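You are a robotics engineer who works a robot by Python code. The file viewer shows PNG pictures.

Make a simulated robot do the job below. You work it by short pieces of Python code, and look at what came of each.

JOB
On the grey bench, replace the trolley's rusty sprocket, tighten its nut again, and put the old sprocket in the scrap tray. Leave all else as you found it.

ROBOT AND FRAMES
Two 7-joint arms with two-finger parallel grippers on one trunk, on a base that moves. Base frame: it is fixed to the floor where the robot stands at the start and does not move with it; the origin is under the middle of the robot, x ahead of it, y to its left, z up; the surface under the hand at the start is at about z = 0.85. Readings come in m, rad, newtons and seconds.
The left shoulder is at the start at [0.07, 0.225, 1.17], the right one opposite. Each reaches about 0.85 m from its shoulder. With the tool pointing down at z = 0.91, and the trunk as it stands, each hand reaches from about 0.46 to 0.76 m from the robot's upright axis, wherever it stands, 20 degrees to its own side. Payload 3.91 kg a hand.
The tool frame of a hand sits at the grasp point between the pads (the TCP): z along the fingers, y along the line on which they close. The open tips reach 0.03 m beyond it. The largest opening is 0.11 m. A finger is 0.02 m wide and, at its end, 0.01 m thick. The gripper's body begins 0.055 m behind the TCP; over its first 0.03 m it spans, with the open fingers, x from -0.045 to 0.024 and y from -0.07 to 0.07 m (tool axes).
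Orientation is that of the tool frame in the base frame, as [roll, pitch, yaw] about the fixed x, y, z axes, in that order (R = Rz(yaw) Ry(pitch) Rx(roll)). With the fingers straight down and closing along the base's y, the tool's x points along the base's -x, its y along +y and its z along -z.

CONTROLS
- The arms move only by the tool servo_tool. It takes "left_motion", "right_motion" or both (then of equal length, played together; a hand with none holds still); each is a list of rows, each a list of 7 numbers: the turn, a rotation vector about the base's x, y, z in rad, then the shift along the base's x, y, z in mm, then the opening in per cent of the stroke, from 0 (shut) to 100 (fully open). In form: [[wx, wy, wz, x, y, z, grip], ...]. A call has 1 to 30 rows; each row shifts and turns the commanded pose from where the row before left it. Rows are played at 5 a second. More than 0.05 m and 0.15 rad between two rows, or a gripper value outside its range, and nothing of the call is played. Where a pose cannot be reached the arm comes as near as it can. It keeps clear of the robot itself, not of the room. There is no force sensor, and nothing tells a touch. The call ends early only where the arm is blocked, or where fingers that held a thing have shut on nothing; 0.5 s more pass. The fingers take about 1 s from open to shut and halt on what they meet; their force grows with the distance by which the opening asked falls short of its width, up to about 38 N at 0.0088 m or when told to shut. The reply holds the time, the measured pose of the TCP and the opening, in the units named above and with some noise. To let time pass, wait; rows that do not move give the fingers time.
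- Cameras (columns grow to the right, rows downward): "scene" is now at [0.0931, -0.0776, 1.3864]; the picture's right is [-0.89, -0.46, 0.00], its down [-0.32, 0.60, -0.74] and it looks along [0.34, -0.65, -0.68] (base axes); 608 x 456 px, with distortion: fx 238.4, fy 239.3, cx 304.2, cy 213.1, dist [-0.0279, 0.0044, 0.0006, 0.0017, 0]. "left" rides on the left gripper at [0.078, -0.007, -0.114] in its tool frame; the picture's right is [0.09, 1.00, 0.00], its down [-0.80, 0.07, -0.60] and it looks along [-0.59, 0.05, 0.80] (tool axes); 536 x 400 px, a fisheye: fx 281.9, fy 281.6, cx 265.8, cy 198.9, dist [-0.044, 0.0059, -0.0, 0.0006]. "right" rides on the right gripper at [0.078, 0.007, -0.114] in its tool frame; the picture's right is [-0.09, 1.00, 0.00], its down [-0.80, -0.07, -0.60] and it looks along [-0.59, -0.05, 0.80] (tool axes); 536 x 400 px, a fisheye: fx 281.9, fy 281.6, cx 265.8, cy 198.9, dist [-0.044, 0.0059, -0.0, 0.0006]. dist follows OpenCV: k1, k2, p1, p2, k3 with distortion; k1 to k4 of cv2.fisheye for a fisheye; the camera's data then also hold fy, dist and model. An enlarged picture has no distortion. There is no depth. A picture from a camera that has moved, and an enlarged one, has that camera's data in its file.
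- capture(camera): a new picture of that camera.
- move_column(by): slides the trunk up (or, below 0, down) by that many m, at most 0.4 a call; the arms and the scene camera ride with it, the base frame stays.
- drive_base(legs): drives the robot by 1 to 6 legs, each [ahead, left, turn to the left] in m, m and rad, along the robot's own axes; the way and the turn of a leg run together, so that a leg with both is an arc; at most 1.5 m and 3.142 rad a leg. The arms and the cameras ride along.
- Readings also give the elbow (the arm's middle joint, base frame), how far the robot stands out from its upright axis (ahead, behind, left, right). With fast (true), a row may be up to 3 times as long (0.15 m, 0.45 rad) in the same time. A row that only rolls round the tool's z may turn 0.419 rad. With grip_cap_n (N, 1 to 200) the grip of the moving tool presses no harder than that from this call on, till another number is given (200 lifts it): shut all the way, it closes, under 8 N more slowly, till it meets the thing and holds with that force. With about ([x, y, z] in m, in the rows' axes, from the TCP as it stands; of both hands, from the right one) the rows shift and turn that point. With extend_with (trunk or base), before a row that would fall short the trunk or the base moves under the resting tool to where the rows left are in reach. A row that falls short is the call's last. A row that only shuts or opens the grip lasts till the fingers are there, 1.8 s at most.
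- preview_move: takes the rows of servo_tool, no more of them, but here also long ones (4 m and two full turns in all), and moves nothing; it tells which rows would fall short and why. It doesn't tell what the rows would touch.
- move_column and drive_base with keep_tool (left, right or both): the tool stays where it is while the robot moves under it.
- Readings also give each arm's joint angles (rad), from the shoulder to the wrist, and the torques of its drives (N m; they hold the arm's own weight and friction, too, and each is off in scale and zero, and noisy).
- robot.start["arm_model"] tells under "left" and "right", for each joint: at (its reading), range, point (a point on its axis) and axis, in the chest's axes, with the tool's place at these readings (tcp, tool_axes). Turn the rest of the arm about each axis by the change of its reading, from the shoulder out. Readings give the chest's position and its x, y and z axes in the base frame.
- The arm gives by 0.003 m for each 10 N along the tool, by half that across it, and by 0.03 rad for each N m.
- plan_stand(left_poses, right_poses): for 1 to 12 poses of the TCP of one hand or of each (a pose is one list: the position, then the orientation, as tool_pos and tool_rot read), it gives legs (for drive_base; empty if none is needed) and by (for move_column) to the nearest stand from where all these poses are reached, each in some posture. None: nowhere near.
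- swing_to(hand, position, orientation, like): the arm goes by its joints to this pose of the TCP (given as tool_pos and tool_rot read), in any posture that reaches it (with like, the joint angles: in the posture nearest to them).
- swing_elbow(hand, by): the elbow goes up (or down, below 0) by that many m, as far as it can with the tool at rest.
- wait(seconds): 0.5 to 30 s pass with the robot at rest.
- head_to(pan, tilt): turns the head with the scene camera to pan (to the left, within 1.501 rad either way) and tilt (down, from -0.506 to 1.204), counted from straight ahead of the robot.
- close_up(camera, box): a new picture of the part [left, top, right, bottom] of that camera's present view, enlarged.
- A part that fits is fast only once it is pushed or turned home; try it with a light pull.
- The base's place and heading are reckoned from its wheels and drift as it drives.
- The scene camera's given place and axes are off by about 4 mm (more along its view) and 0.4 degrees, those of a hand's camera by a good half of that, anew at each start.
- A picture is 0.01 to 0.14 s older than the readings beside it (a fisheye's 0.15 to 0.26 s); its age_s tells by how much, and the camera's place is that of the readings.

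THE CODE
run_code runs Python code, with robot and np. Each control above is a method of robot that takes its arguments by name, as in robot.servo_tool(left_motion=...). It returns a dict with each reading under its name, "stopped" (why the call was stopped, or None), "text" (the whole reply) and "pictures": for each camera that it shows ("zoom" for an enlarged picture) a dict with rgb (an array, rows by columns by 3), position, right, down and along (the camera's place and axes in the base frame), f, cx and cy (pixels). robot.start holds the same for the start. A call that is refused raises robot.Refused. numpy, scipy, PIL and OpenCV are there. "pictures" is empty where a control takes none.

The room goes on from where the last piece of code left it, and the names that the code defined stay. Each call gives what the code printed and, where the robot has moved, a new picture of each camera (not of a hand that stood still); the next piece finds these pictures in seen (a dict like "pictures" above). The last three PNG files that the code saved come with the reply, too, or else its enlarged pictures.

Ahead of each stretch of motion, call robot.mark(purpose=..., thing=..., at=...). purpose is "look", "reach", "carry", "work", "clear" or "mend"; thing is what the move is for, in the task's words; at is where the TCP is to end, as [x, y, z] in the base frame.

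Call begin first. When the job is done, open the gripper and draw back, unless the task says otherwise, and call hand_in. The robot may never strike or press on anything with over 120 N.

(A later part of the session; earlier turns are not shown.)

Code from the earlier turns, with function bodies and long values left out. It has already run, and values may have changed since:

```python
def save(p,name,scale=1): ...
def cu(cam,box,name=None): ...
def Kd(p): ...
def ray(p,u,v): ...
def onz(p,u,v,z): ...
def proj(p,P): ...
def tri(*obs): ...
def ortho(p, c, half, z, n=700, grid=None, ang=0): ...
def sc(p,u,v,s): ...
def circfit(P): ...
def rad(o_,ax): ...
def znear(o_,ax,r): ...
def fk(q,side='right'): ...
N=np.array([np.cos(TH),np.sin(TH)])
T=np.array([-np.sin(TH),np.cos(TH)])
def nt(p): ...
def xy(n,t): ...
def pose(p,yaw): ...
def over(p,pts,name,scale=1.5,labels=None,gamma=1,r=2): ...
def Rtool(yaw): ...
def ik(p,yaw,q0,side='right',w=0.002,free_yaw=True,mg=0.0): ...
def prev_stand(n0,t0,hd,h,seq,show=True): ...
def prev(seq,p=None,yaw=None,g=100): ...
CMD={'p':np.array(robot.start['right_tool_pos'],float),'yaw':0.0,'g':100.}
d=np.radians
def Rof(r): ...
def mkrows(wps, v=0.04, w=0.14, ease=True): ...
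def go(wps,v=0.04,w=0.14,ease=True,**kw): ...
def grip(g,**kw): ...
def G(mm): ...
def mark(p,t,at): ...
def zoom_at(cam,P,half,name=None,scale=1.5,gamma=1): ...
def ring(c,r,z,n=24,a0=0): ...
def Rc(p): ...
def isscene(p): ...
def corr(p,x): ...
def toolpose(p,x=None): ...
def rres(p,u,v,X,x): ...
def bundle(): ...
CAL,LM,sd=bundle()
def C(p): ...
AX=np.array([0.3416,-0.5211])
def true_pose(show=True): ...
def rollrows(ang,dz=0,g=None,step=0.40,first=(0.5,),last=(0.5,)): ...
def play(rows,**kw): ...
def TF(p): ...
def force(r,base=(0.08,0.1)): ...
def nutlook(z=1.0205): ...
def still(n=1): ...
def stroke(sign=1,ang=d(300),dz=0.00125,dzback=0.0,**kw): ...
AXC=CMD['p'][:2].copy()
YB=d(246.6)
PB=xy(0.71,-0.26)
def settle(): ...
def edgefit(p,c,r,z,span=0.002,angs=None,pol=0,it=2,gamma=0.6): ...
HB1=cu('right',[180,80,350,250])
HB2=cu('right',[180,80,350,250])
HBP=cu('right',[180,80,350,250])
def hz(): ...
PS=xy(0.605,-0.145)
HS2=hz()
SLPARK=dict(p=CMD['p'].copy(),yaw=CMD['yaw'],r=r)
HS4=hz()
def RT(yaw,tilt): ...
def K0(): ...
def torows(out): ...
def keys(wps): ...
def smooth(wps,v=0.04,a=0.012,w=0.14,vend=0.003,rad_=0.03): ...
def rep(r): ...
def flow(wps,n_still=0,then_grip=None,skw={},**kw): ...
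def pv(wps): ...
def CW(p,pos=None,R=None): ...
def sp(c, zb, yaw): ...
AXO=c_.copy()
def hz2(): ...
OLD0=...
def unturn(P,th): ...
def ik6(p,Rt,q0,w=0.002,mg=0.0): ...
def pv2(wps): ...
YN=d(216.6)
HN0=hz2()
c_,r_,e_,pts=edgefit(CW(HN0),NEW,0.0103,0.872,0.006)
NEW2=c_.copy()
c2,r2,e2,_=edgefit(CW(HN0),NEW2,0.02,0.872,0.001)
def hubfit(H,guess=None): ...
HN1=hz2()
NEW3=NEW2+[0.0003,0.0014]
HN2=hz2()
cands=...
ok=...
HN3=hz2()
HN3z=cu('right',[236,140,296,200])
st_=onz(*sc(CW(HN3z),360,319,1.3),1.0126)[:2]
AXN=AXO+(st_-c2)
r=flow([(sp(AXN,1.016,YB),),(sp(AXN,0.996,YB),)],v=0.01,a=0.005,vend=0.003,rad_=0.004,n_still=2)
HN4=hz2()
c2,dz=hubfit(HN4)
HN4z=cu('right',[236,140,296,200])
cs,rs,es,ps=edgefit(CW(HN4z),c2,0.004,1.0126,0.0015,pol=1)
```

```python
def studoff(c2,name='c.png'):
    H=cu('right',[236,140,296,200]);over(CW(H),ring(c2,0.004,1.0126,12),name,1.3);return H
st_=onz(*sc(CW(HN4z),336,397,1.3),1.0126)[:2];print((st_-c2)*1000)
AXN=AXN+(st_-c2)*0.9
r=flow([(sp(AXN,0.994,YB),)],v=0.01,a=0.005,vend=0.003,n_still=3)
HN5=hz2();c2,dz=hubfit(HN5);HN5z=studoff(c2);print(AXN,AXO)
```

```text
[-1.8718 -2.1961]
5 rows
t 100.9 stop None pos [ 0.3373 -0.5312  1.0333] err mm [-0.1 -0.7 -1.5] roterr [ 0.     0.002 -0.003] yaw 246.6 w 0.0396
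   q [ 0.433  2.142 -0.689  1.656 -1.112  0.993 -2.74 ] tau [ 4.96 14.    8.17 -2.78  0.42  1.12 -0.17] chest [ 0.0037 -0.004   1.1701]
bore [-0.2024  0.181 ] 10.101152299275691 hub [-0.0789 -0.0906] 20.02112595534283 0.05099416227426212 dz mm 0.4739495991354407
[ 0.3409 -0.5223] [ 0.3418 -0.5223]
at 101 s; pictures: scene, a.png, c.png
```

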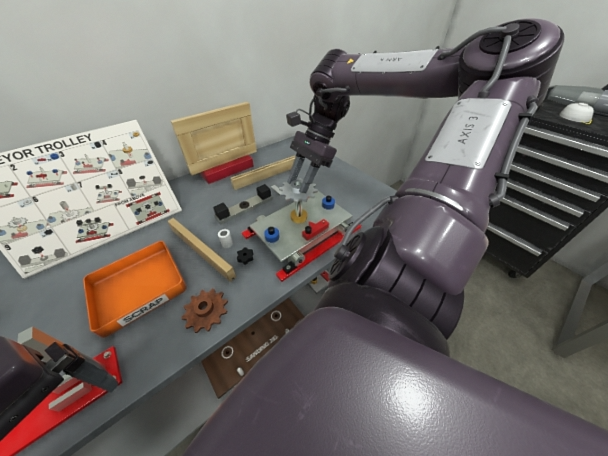

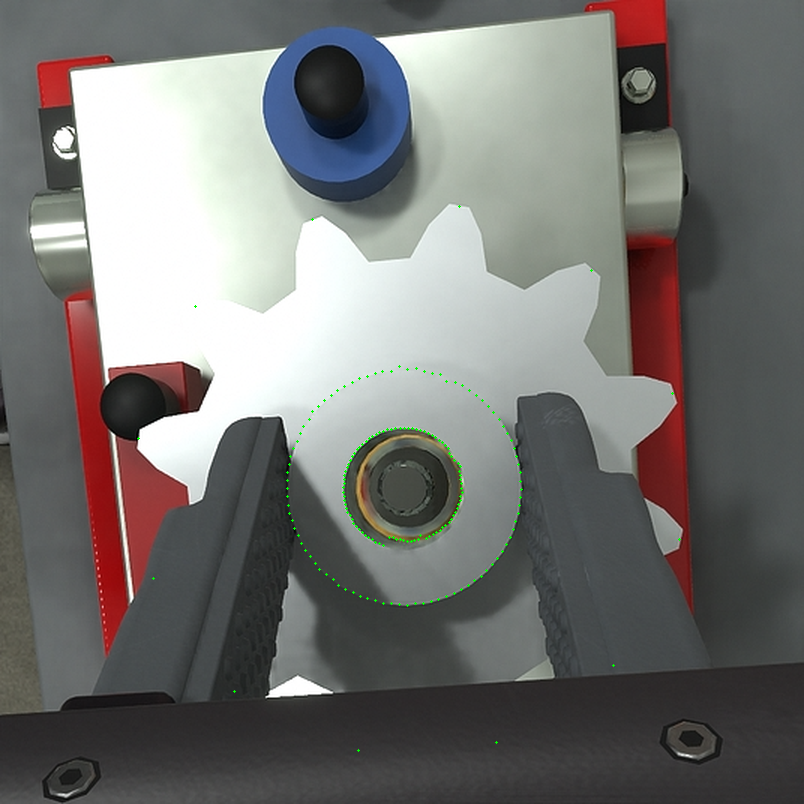

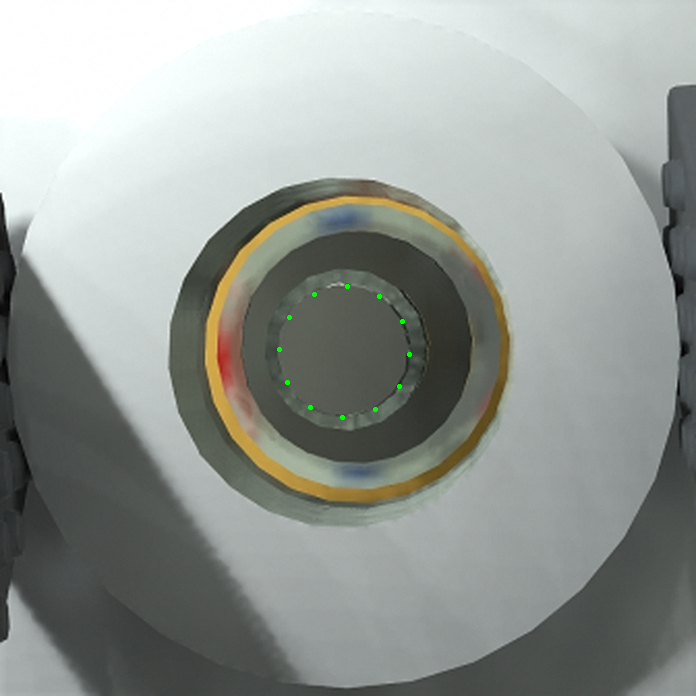

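```python
r=flow([(sp(AXN,0.978,YB),)],v=0.004,a=0.003,vend=0.004)
assert r['stopped'] is None and r['right_tool_pos'][2]-CMD['p'][2]<0.003
r=flow([(sp(AXN+[0.0003,0],0.918,YB),)],v=0.008,a=0.005,vend=0.003,n_still=2)
HN6=hz2();over(CW(HN6),[],'a.png',1.4,gamma=1.3)
Sx=zoom_at('scene',[*AX,0.95],40,'b.png',1.5,0.9)
```

```text
5 rows
t 102.2 stop None pos [ 0.338  -0.5319  1.0176] err mm [ 0.6 -1.4 -1.2] roterr [ 0.001 -0.    -0.002] yaw 246.6 w 0.0396
   q [ 0.45   2.119 -0.728  1.665 -1.086  0.962 -2.733] tau [ 5.41 14.1   8.36 -2.56  0.54  1.07 -0.11] chest [ 0.0037 -0.0042  1.1701]
11 rows
t 104.5 stop None pos [ 0.3363 -0.5309  0.9588] err mm [-1.4 -0.4 -0. ] roterr [ 0.001 -0.    -0.002] yaw 246.6 w 0.0396
   q [ 0.487  2.033 -0.866  1.679 -0.972  0.86  -2.716] tau [ 4.43 14.61  8.28 -1.43  0.25  1.13 -0.12] chest [ 0.004  -0.0041  1.1701]
at 105 s; pictures: scene, right, a.png, b.png
```

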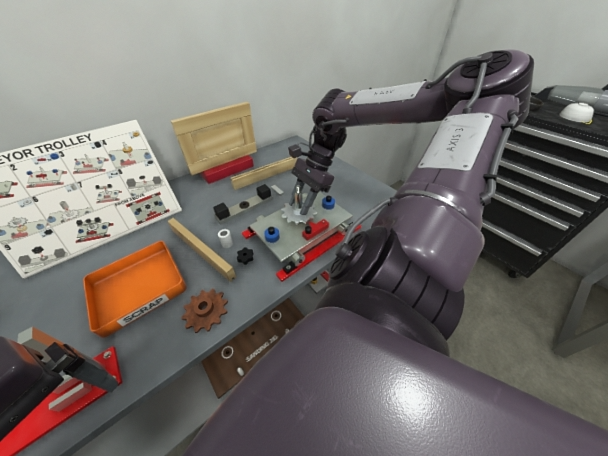

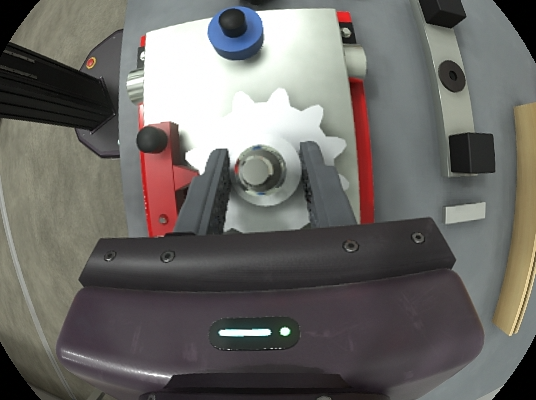

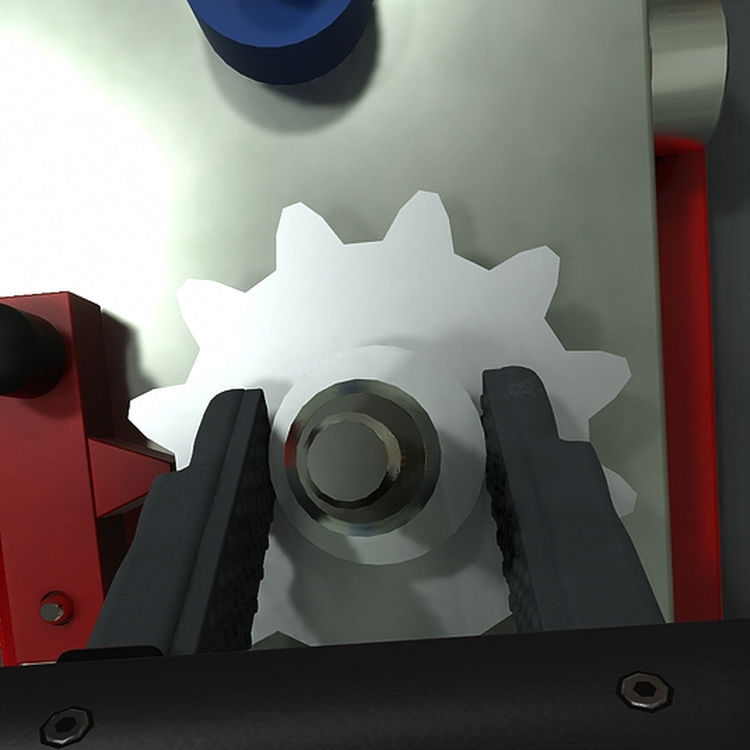

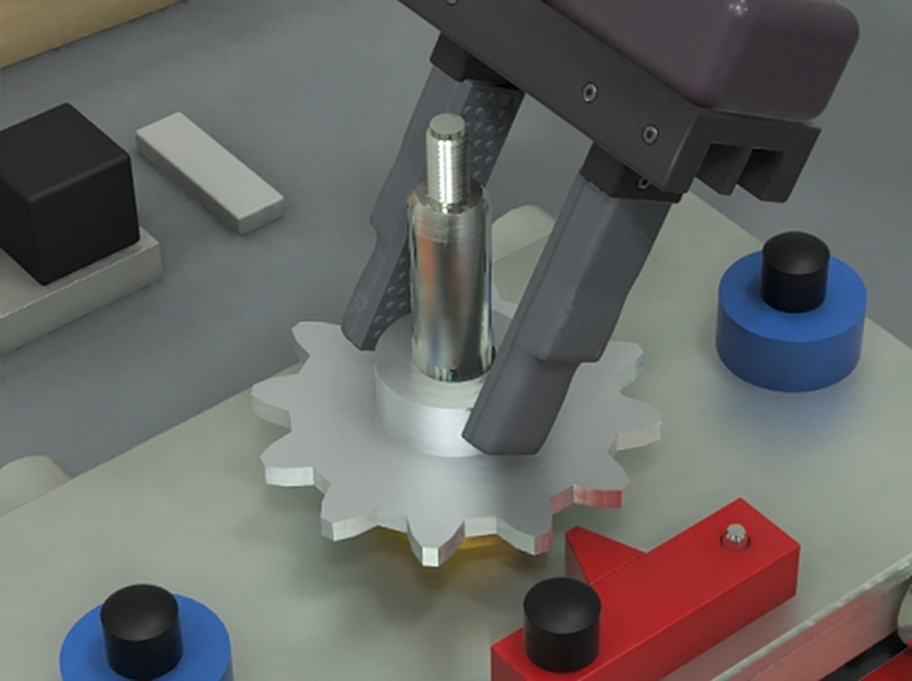

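```python
mark('work','new sprocket',sp(AXN,0.908,YB))
r=flow([(sp(AXN+[0.0005,0],0.9035,YB),)],v=0.004,a=0.003,vend=0.002,n_still=1)
Sx=zoom_at('scene',[*AX,0.95],40);over(C(Sx),[LM[k] for k in LM if k[0] in 'tp'],'b.png',1.5,gamma=0.9)
over(C(OLD0['S']),[LM[k] for k in LM if k[0] in 'tp'],'c.png',1.5,gamma=0.9)
HN7=hz2();over(CW(HN7),[],'a.png',1.4,gamma=1.2)
```

```text
6 rows
t 105.8 stop None pos [ 0.3378 -0.5323  0.9481] err mm [-0.1 -1.8  3.8] roterr [ 0.001  0.001 -0.004] yaw 246.6 w 0.0396
   q [ 0.48   2.016 -0.881  1.67  -0.953  0.848 -2.717] tau [ 1.73 11.37  5.67 -1.07 -0.05  0.14 -0.2 ] chest [ 0.0028 -0.0017  1.1692]
at 106 s; pictures: scene, right, b.png, c.png, a.png
```

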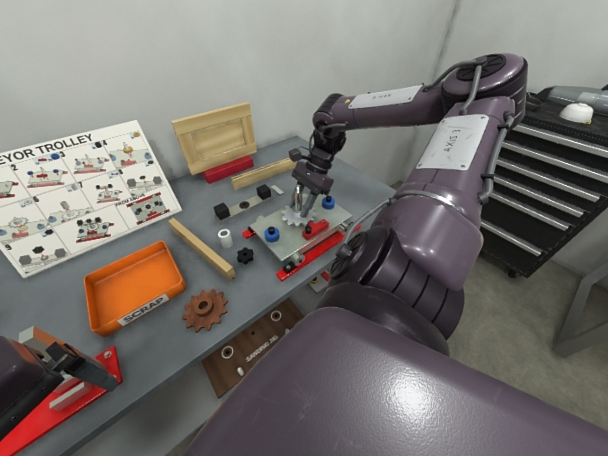

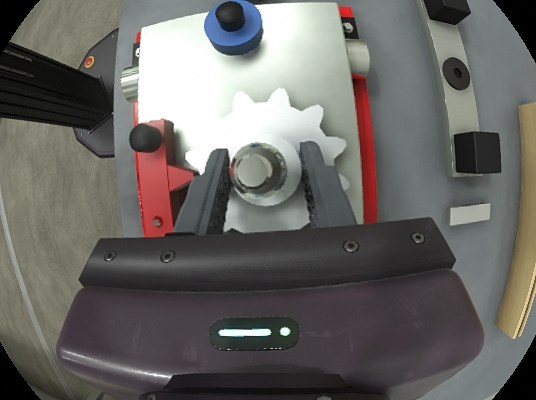

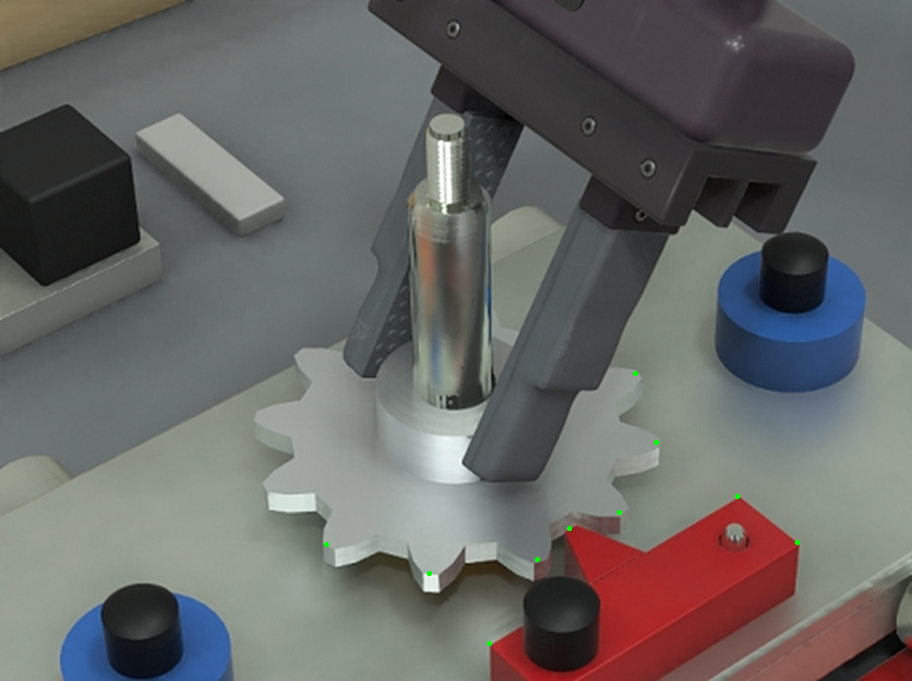

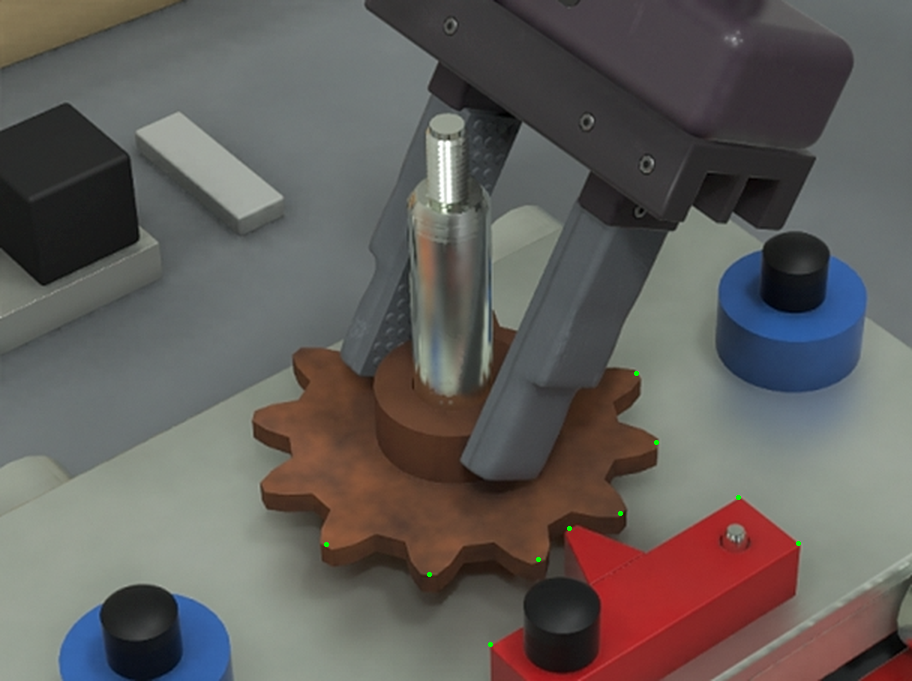

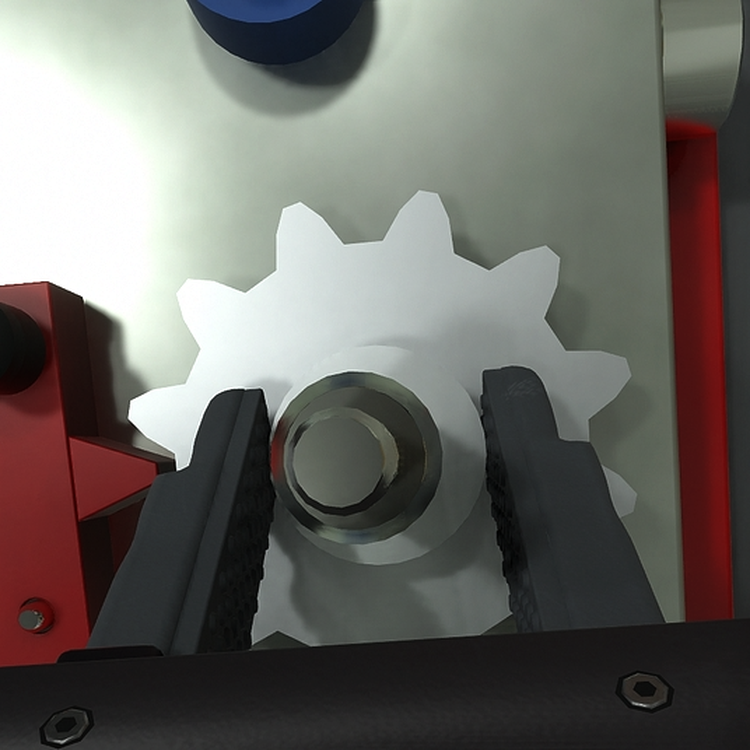

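```python
mark('clear','new sprocket',sp(AXN,1.03,YB))
r=flow([(sp(AXN+[0.0005,0],0.908,YB),)],v=0.01,a=0.01,vend=0.005,then_grip=G(54))
mark('reach','sleeve',SLPARK['p'])
r=flow([(sp(AXN,1.04,YB),),([*(PS*.75+AXC*.25),1.06],None,None,d(5)),([*PS,0.99],None,None,0.),(SLPARK['p'],)],v=0.045,a=0.012,vend=0.003,rad_=0.02,n_still=2);print(r['right_elbow'])
def slvfit(H,name='a.png'):
    c,rr,e,p=edgefit(TF(H),[0,0],0.0103,-0.0005,0.004);print('bore',c*1000,rr*1000,e*1000);over(TF(H),list(p)+ring([0,0],0.016,-0.002),name,1.2,r=1);return c,rr
slvfit(HS2);slvfit(HS4)
HS5=hz();cS_,rS_=slvfit(HS5)
```

```text
2 rows
t 106.7 stop None pos [ 0.3366 -0.5316  0.9479] err mm [-1.3 -1.1 -0.9] roterr [ 0.003  0.001 -0.002] yaw 246.6 w 0.0545
   q [ 0.483  2.021 -0.883  1.676 -0.953  0.848 -2.716] tau [ 3.39 12.85  7.83 -1.64  0.32  0.72 -0.13] chest [ 0.002  -0.0027  1.1705]
17 rows
t 110.4 stop None pos [ 0.4971 -0.3744  0.8949] err mm [-0.9 -1.5  0.1] roterr [ 0.002  0.002 -0.   ] yaw 246.6 w 0.0545
   q [-0.826  2.363  0.375  1.677 -0.906  0.44  -1.997] tau [14.62  5.83  5.85 -2.4  -0.03  0.2  -0.11] chest [ 0.0037 -0.0023  1.1711]
[0.2458, -0.4312, 1.3039]
bore [-0.6647 -0.1902] 10.28347126094474 0.04004362615058019
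bore [-0.8003 -0.2807] 10.298094376261199 0.044934069961709115
bore [1.6462 1.0042] 10.264297928501632 0.03743452556195098
at 110 s; pictures: scene, right, a.png
```

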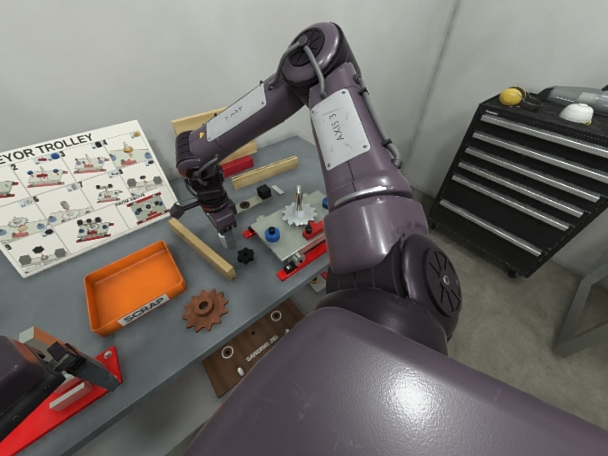

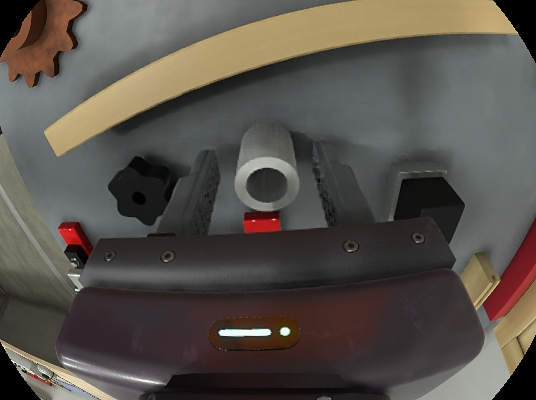

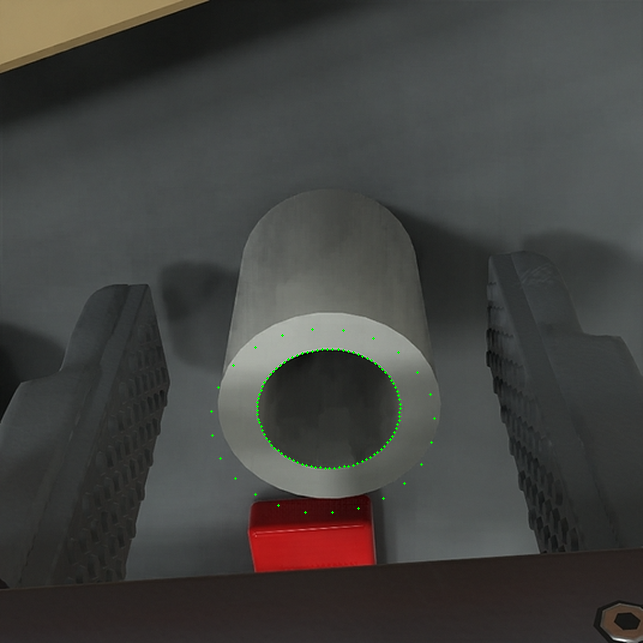

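```python
PS2=PS+0.0022*T+0.0012*N
r=flow([([*PS2,0.8948],)],v=0.01,a=0.005,vend=0.003,then_grip=0);assert 0.028<r['right_gripper_width']<0.034
HS6=hz();cS_,rS_=slvfit(HS6)
AXV=np.array([0.3412,-0.5220])
mark('carry','sleeve',[*AXV,0.977])
r=flow([([*PS2,1.0],),([*(PS2*.7+AXV*.3),1.085],),([*AXV,1.085],),([*AXV,1.064],)],v=0.042,a=0.011,vend=0.002,rad_=0.02,n_still=3)
HS7=hz();cS_,rS_=slvfit(HS7)
HS7b=cu('right',[165,35,335,205]);over(CW(HS7b),[LM[k] for k in LM if k[0] in 'tp']+ring(AX,0.02,0.9325),'a.png',1.7,r=1)
SS7=zoom_at('scene',[*AX,1.02],26,'b.png',1.5,0.9)
```

```text
2 rows
t 111.6 stop None pos [ 0.4997 -0.3728  0.8949] err mm [-0.3 -1.4  0.1] roterr [ 0.002  0.002 -0.   ] yaw 246.6 w 0.0313
   q [-0.831  2.37   0.379  1.67  -0.904  0.443 -1.993] tau [14.87  4.44  5.74 -2.21 -0.01  0.1  -0.1 ] chest [ 0.0036 -0.0023  1.1711]
bore [-1.3499 -0.2072] 10.283039787983592 0.04287550535977437
16 rows
t 114.9 stop None pos [ 0.3398 -0.523   1.0627] err mm [-1.4 -1.  -1.3] roterr [ 0.002  0.002 -0.   ] yaw 246.6 w 0.0313
   q [ 0.175  2.358 -0.372  1.845 -1.203  0.703 -2.548] tau [ 5.05 11.05  5.69 -4.02  0.01  0.19 -0.17] chest [ 0.0036 -0.0023  1.1702]
bore [-1.4466 -0.2014] 10.293750382459995 0.040354340388278585
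at 115 s; pictures: scene, right, a.png, b.png
```

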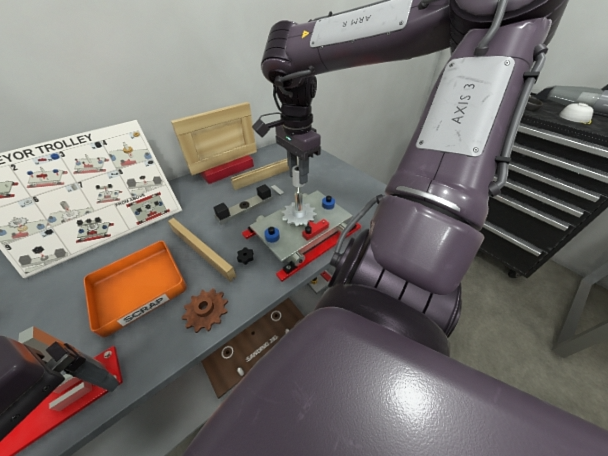

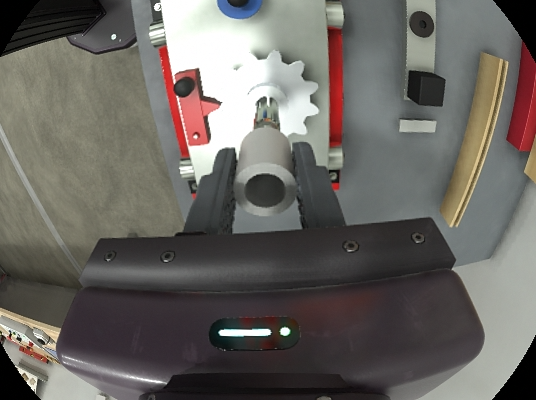

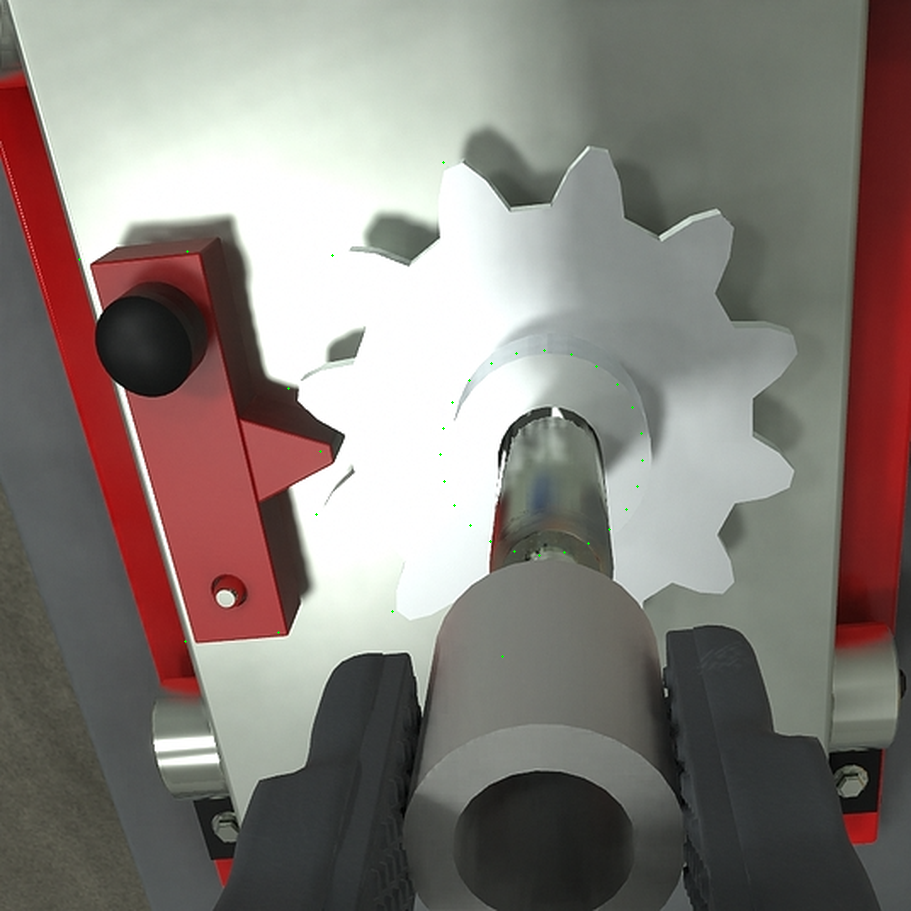

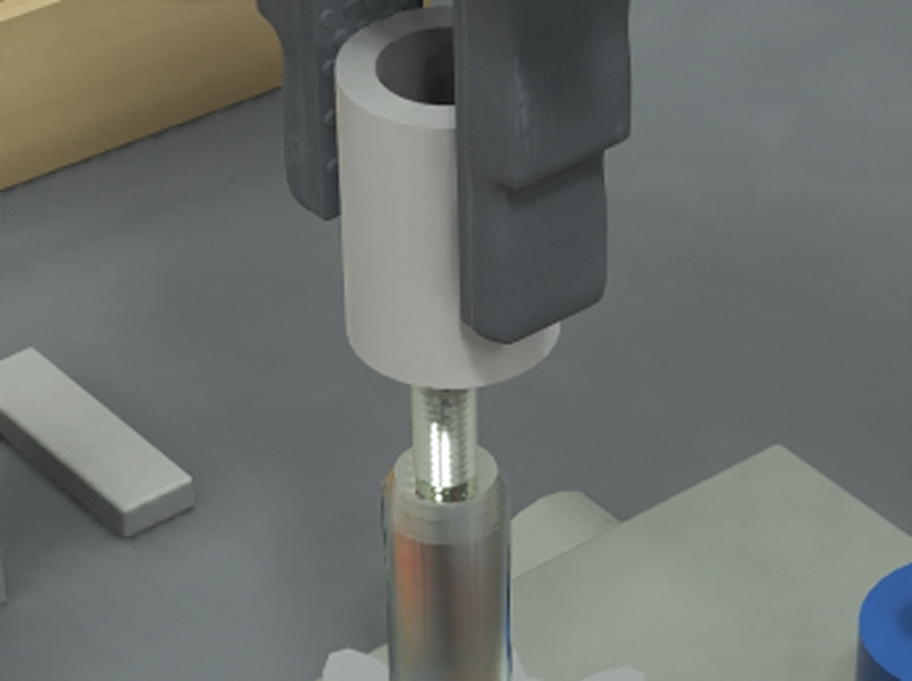

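```python
AXV=AXV+0.0007*N+0.0011*T
r=flow([([*AXV,1.056],),([*AXV,1.043],)],v=0.008,a=0.005,vend=0.003,rad_=0.003,n_still=2)
HS8b=cu('right',[215,85,315,185]);over(CW(HS8b),[],'a.png',1.5,r=1)
SS8=zoom_at('scene',[*AX,1.0],22,'b.png',1.5,0.9)
```

```text
6 rows
t 116.2 stop None pos [ 0.3415 -0.5224  1.0433] err mm [-0.8 -1.1  0.3] roterr [ 0.002  0.002 -0.   ] yaw 246.6 w 0.0313
   q [ 0.171  2.32  -0.389  1.866 -1.175  0.653 -2.52 ] tau [ 5.26 11.45  6.42 -3.33  0.04  0.26 -0.13] chest [ 0.0036 -0.0024  1.1702]
at 116 s; pictures: scene, right, a.png, b.png
```

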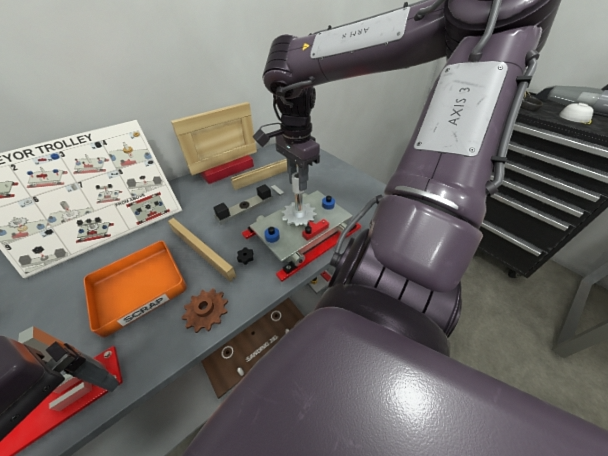

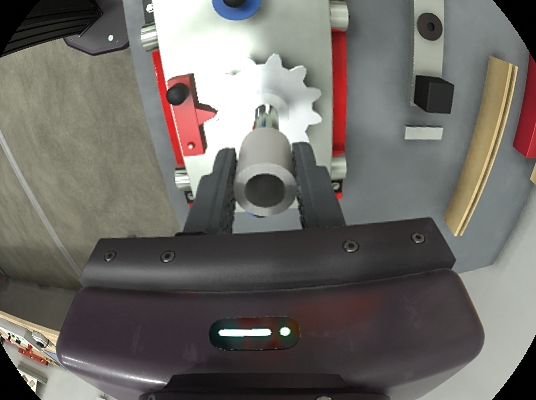

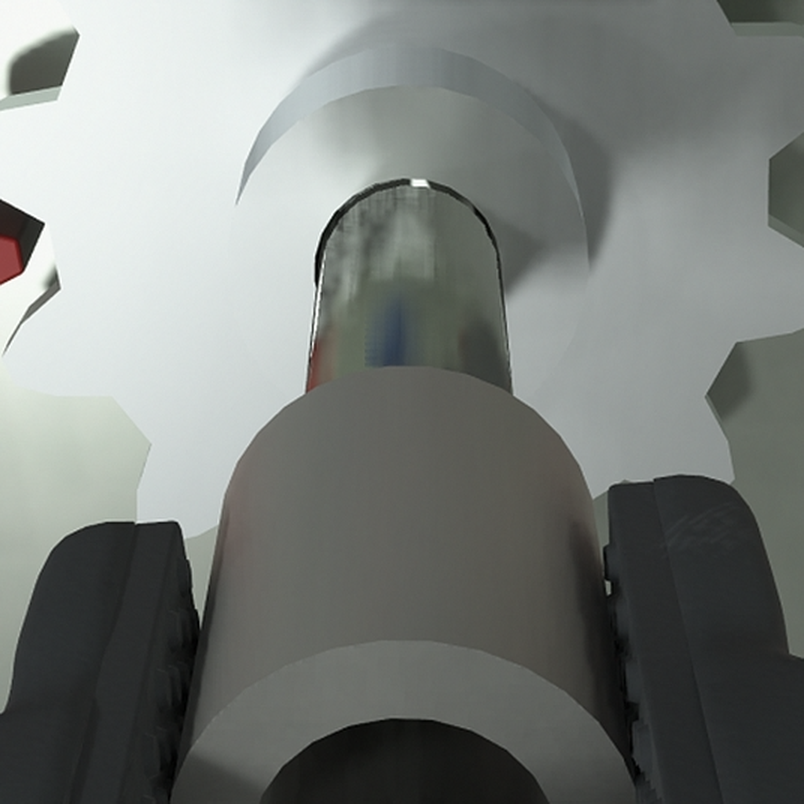

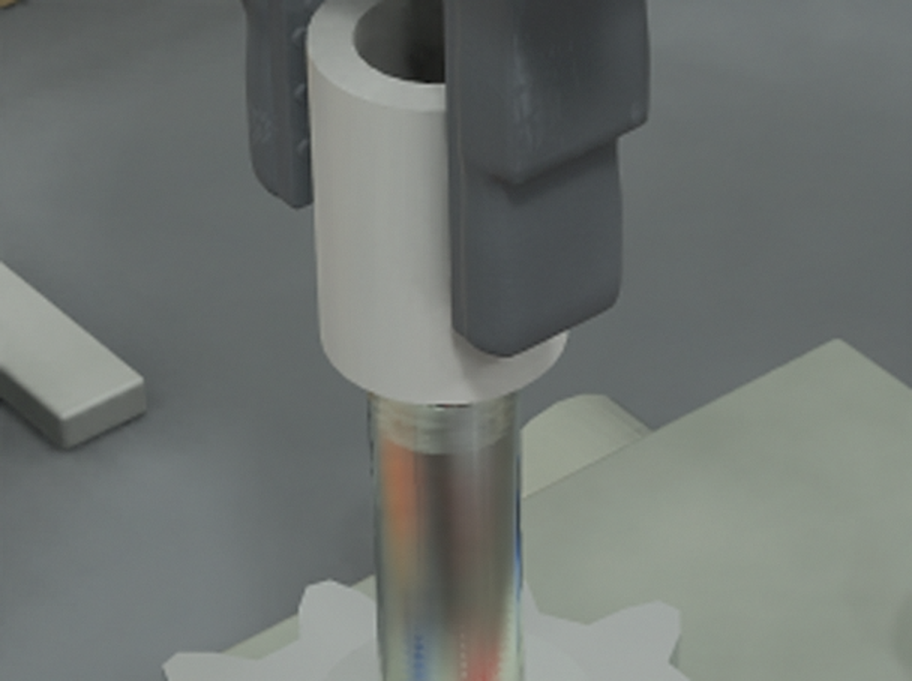

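```python
r=flow([([*AXV,1.026],)],v=0.004,a=0.003,vend=0.004);print(force(r))
assert r['stopped'] is None and r['right_tool_pos'][2]-CMD['p'][2]<0.003
r=flow([([*AXV,0.9735],)],v=0.008,a=0.004,vend=0.002,n_still=1);print(force(r))
HS9=hz();over(TF(HS9),ring([0,0],0.016,-0.002),'a.png',1.2,r=1)
Sx=zoom_at('scene',[*AX,0.97],35,'b.png',1.5,0.9)
```

```text
5 rows
t 117.5 stop None pos [ 0.3429 -0.5231  1.0242] err mm [ 0.6 -1.8 -1.8] roterr [ 0.004  0.001 -0.   ] yaw 246.6 w 0.0313
   q [ 0.164  2.288 -0.41   1.876 -1.15   0.614 -2.506] tau [ 5.87 12.14  6.38 -3.17 -0.07 -0.22 -0.1 ] chest [ 0.0035 -0.0022  1.1702]
[-0.3 -1.6]
10 rows
t 119.6 stop None pos [ 0.3412 -0.5218  0.976 ] err mm [-1.1 -0.5  2.5] roterr [-0.     0.002  0.001] yaw 246.6 w 0.0313
   q [ 0.134  2.204 -0.463  1.901 -1.08   0.497 -2.47 ] tau [ 3.19 10.2   4.05 -1.48 -0.3   0.38 -0.07] chest [ 0.0028 -0.0012  1.1697]
[-1.8  0.9]
at 120 s; pictures: scene, right, a.png, b.png
```

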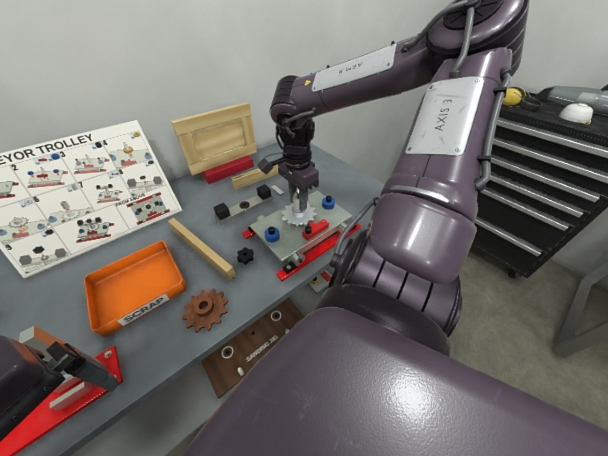

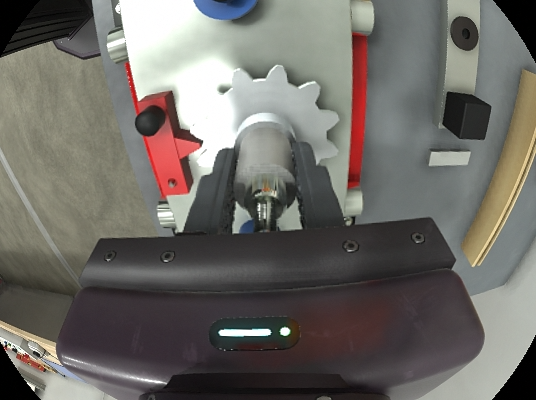

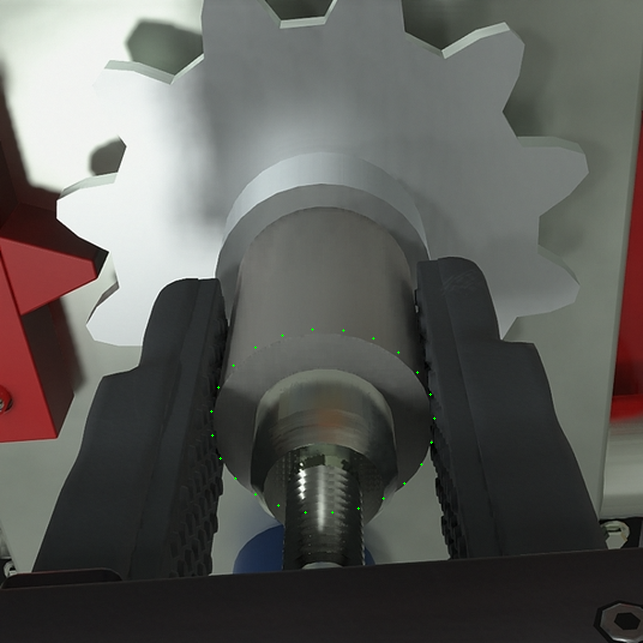

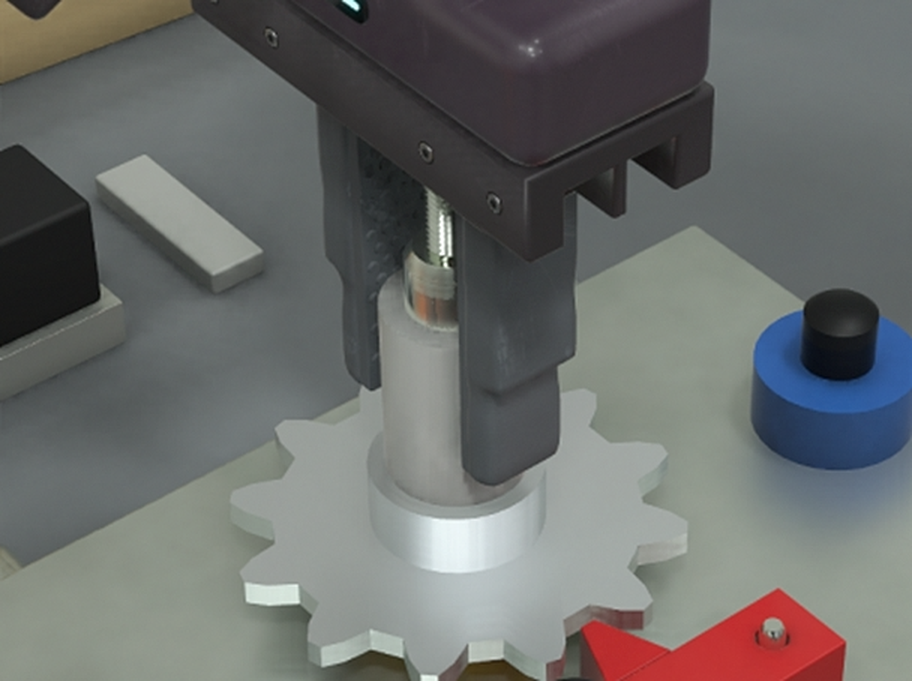

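```python
mark('clear','sleeve',[*AXV,1.07])
r=flow([([*AXV,0.9765],)],v=0.01,a=0.01,vend=0.005,then_grip=G(58))
mark('reach','bridge with washer',[*PB,0.883])
r=flow([([*AXV,1.07],),([*(PB*.6+AXV*.4),1.06],),([*PB,0.99],),([*PB,0.8845],)],v=0.045,a=0.013,vend=0.003,rad_=0.02,n_still=2)
def wfit(H,z=0.0165,name='a.png'):
    P=TF(H);c,rr,e,p=edgefit(P,[0,0],0.017,z,0.004,pol=1,angs=range(70,290,4),it=3)
    cz=P['position'];k=0.01695/rr;z2=cz[2]+(z-cz[2])*k;c2=cz[:2]+(c-cz[:2])*k
    print('washer',c*1000,rr*1000,e*1000,'| by size: z',round(z2*1000,1),c2*1000)
    if name: over(P,list(p),name,1.3,gamma=0.7,r=1)
    return c,rr
for H in (HB1,HB2,HBP): wfit(H,name=None)
HB3=hz();cW,rW=wfit(HB3);over(HB2,[],'b.png',1.3,gamma=0.7)
```

```text
2 rows
t 120.5 stop None pos [ 0.3413 -0.5239  0.9779] err mm [-1.  -2.6  1.4] roterr [0.001 0.003 0.001] yaw 246.6 w 0.0579
   q [ 0.136  2.206 -0.463  1.901 -1.08   0.499 -2.471] tau [ 6.17 12.69  6.77 -2.17 -0.01  0.08 -0.03] chest [ 0.0043 -0.0016  1.1709]
15 rows
t 123.6 stop None pos [ 0.548  -0.5213  0.8843] err mm [-0.8 -1.2 -0.2] roterr [ 0.001  0.001 -0.001] yaw 246.6 w 0.0579
   q [-1.047  2.419  0.229  1.112 -0.78   0.744 -2.3  ] tau [16.9   5.55  3.44 -4.21  0.03  0.2  -0.1 ] chest [ 0.0043 -0.0024  1.17  ]
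washer [-1.7077 -0.5106] 17.135082217181424 0.02421493434289282 | by size: z 15.1 [-0.8503 -0.4343]
washer [-0.2174 -1.0639] 16.99988110931837 0.04454772505973342 | by size: z 16.1 [ 0.0111 -1.0415]
washer [-1.5026 -2.4739] 17.37812954011924 0.03229030105282929 | by size: z 13.3 [ 0.4479 -2.2514]
washer [0.1676 0.0755] 17.00976950757952 0.03220499544833236 | by size: z 16.0 [0.4399 0.0983]
at 124 s; pictures: scene, right, a.png, b.png
```

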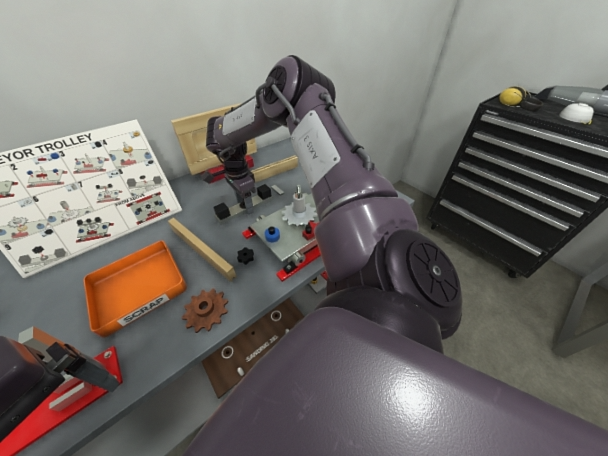

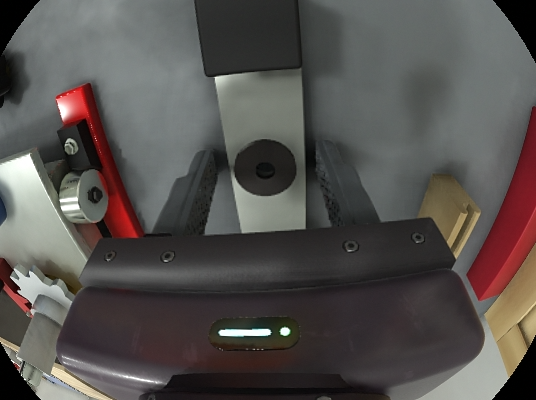

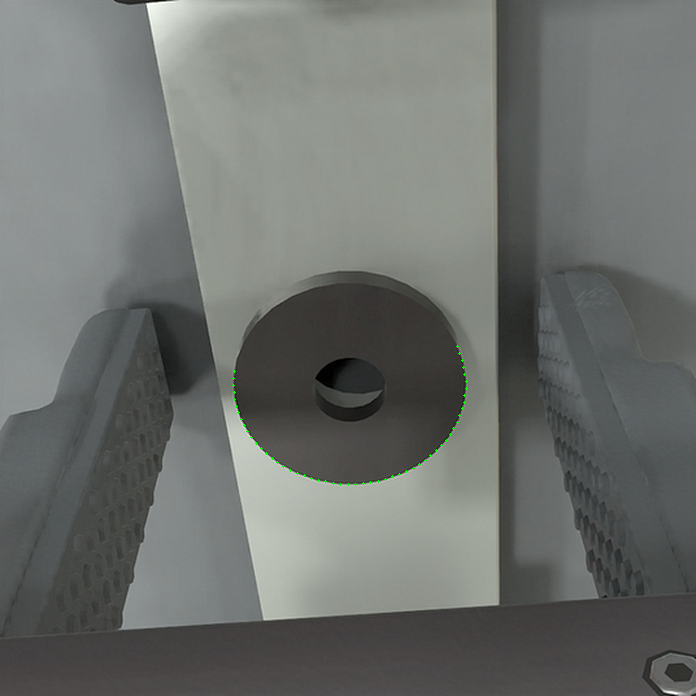

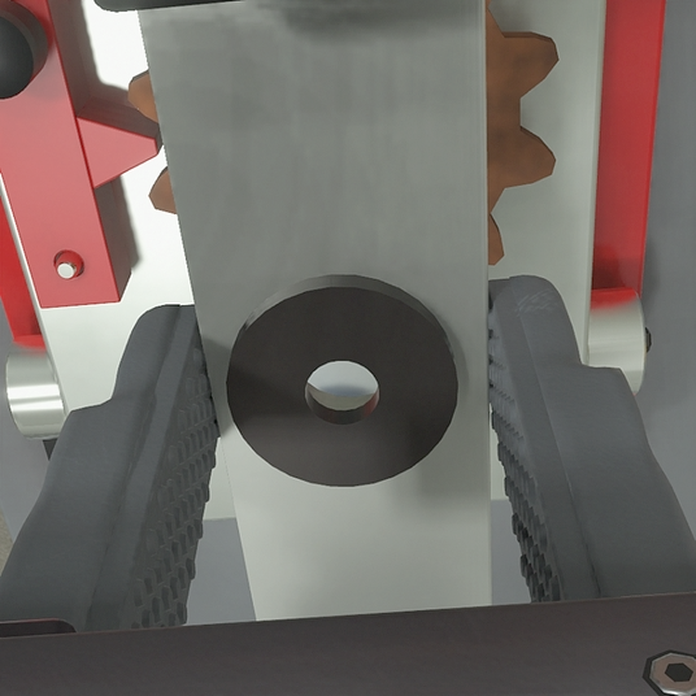

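```python
PB2=PB+0.001*N+0.0003*T
r=flow([([*PB2,0.8845],)],v=0.01,a=0.005,vend=0.003,then_grip=0);assert 0.038<r['right_gripper_width']<0.045
wfit(hz(),name=None)
AXW=np.array([0.3418,-0.5226])
mark('carry','bridge with washer',[*AXW,1.011])
r=flow([([*PB2,0.98],),([*(PB2*.75+AXW*.25),1.062],),([*AXW,1.07],),([*AXW,1.052],)],v=0.035,a=0.008,vend=0.002,rad_=0.03,n_still=3)
HB4=hz();cW,rW=wfit(HB4)
def trolley_off(H):
    P=CW(H);over(P,[LM[k] for k in ('ptip','pfl','pfr','pnr','pnl')]+ring(AX,0.004,1.0126,12),'a.png',1.6,gamma=0.8,r=1)
trolley_off(HB4)
SB4=zoom_at('scene',[*AX,1.02],22,'b.png',1.5,0.7)
```

```text
2 rows
t 125.2 stop None pos [ 0.5492 -0.5213  0.8851] err mm [-0.6 -1.1  0.6] roterr [ 0.001  0.003 -0.001] yaw 246.6 w 0.0419
   q [-1.052  2.423  0.229  1.101 -0.778  0.75  -2.299] tau [16.91  4.73  2.75 -4.65 -0.06 -0.04 -0.15] chest [ 0.0042 -0.0019  1.17  ]
washer [-0.88   -1.3106] 17.02390054445429 0.026156162099281316 | by size: z 15.9 [-0.539  -1.2764]
18 rows
t 129.0 stop None pos [ 0.3396 -0.5252  1.0523] err mm [-2.2 -2.6  0.3] roterr [ 0.002  0.001 -0.001] yaw 246.6 w 0.0419
   q [ 0.175  2.34  -0.389  1.854 -1.183  0.681 -2.538] tau [ 6.61 11.89  7.2  -4.08  0.06  0.17 -0.07] chest [ 0.0034 -0.0031  1.1707]
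washer [-0.8861 -1.2094] 17.05298131219888 0.03495630290310456 | by size: z 15.7 [-0.4117 -1.1625]
at 129 s; pictures: scene, right, a.png, b.png
```

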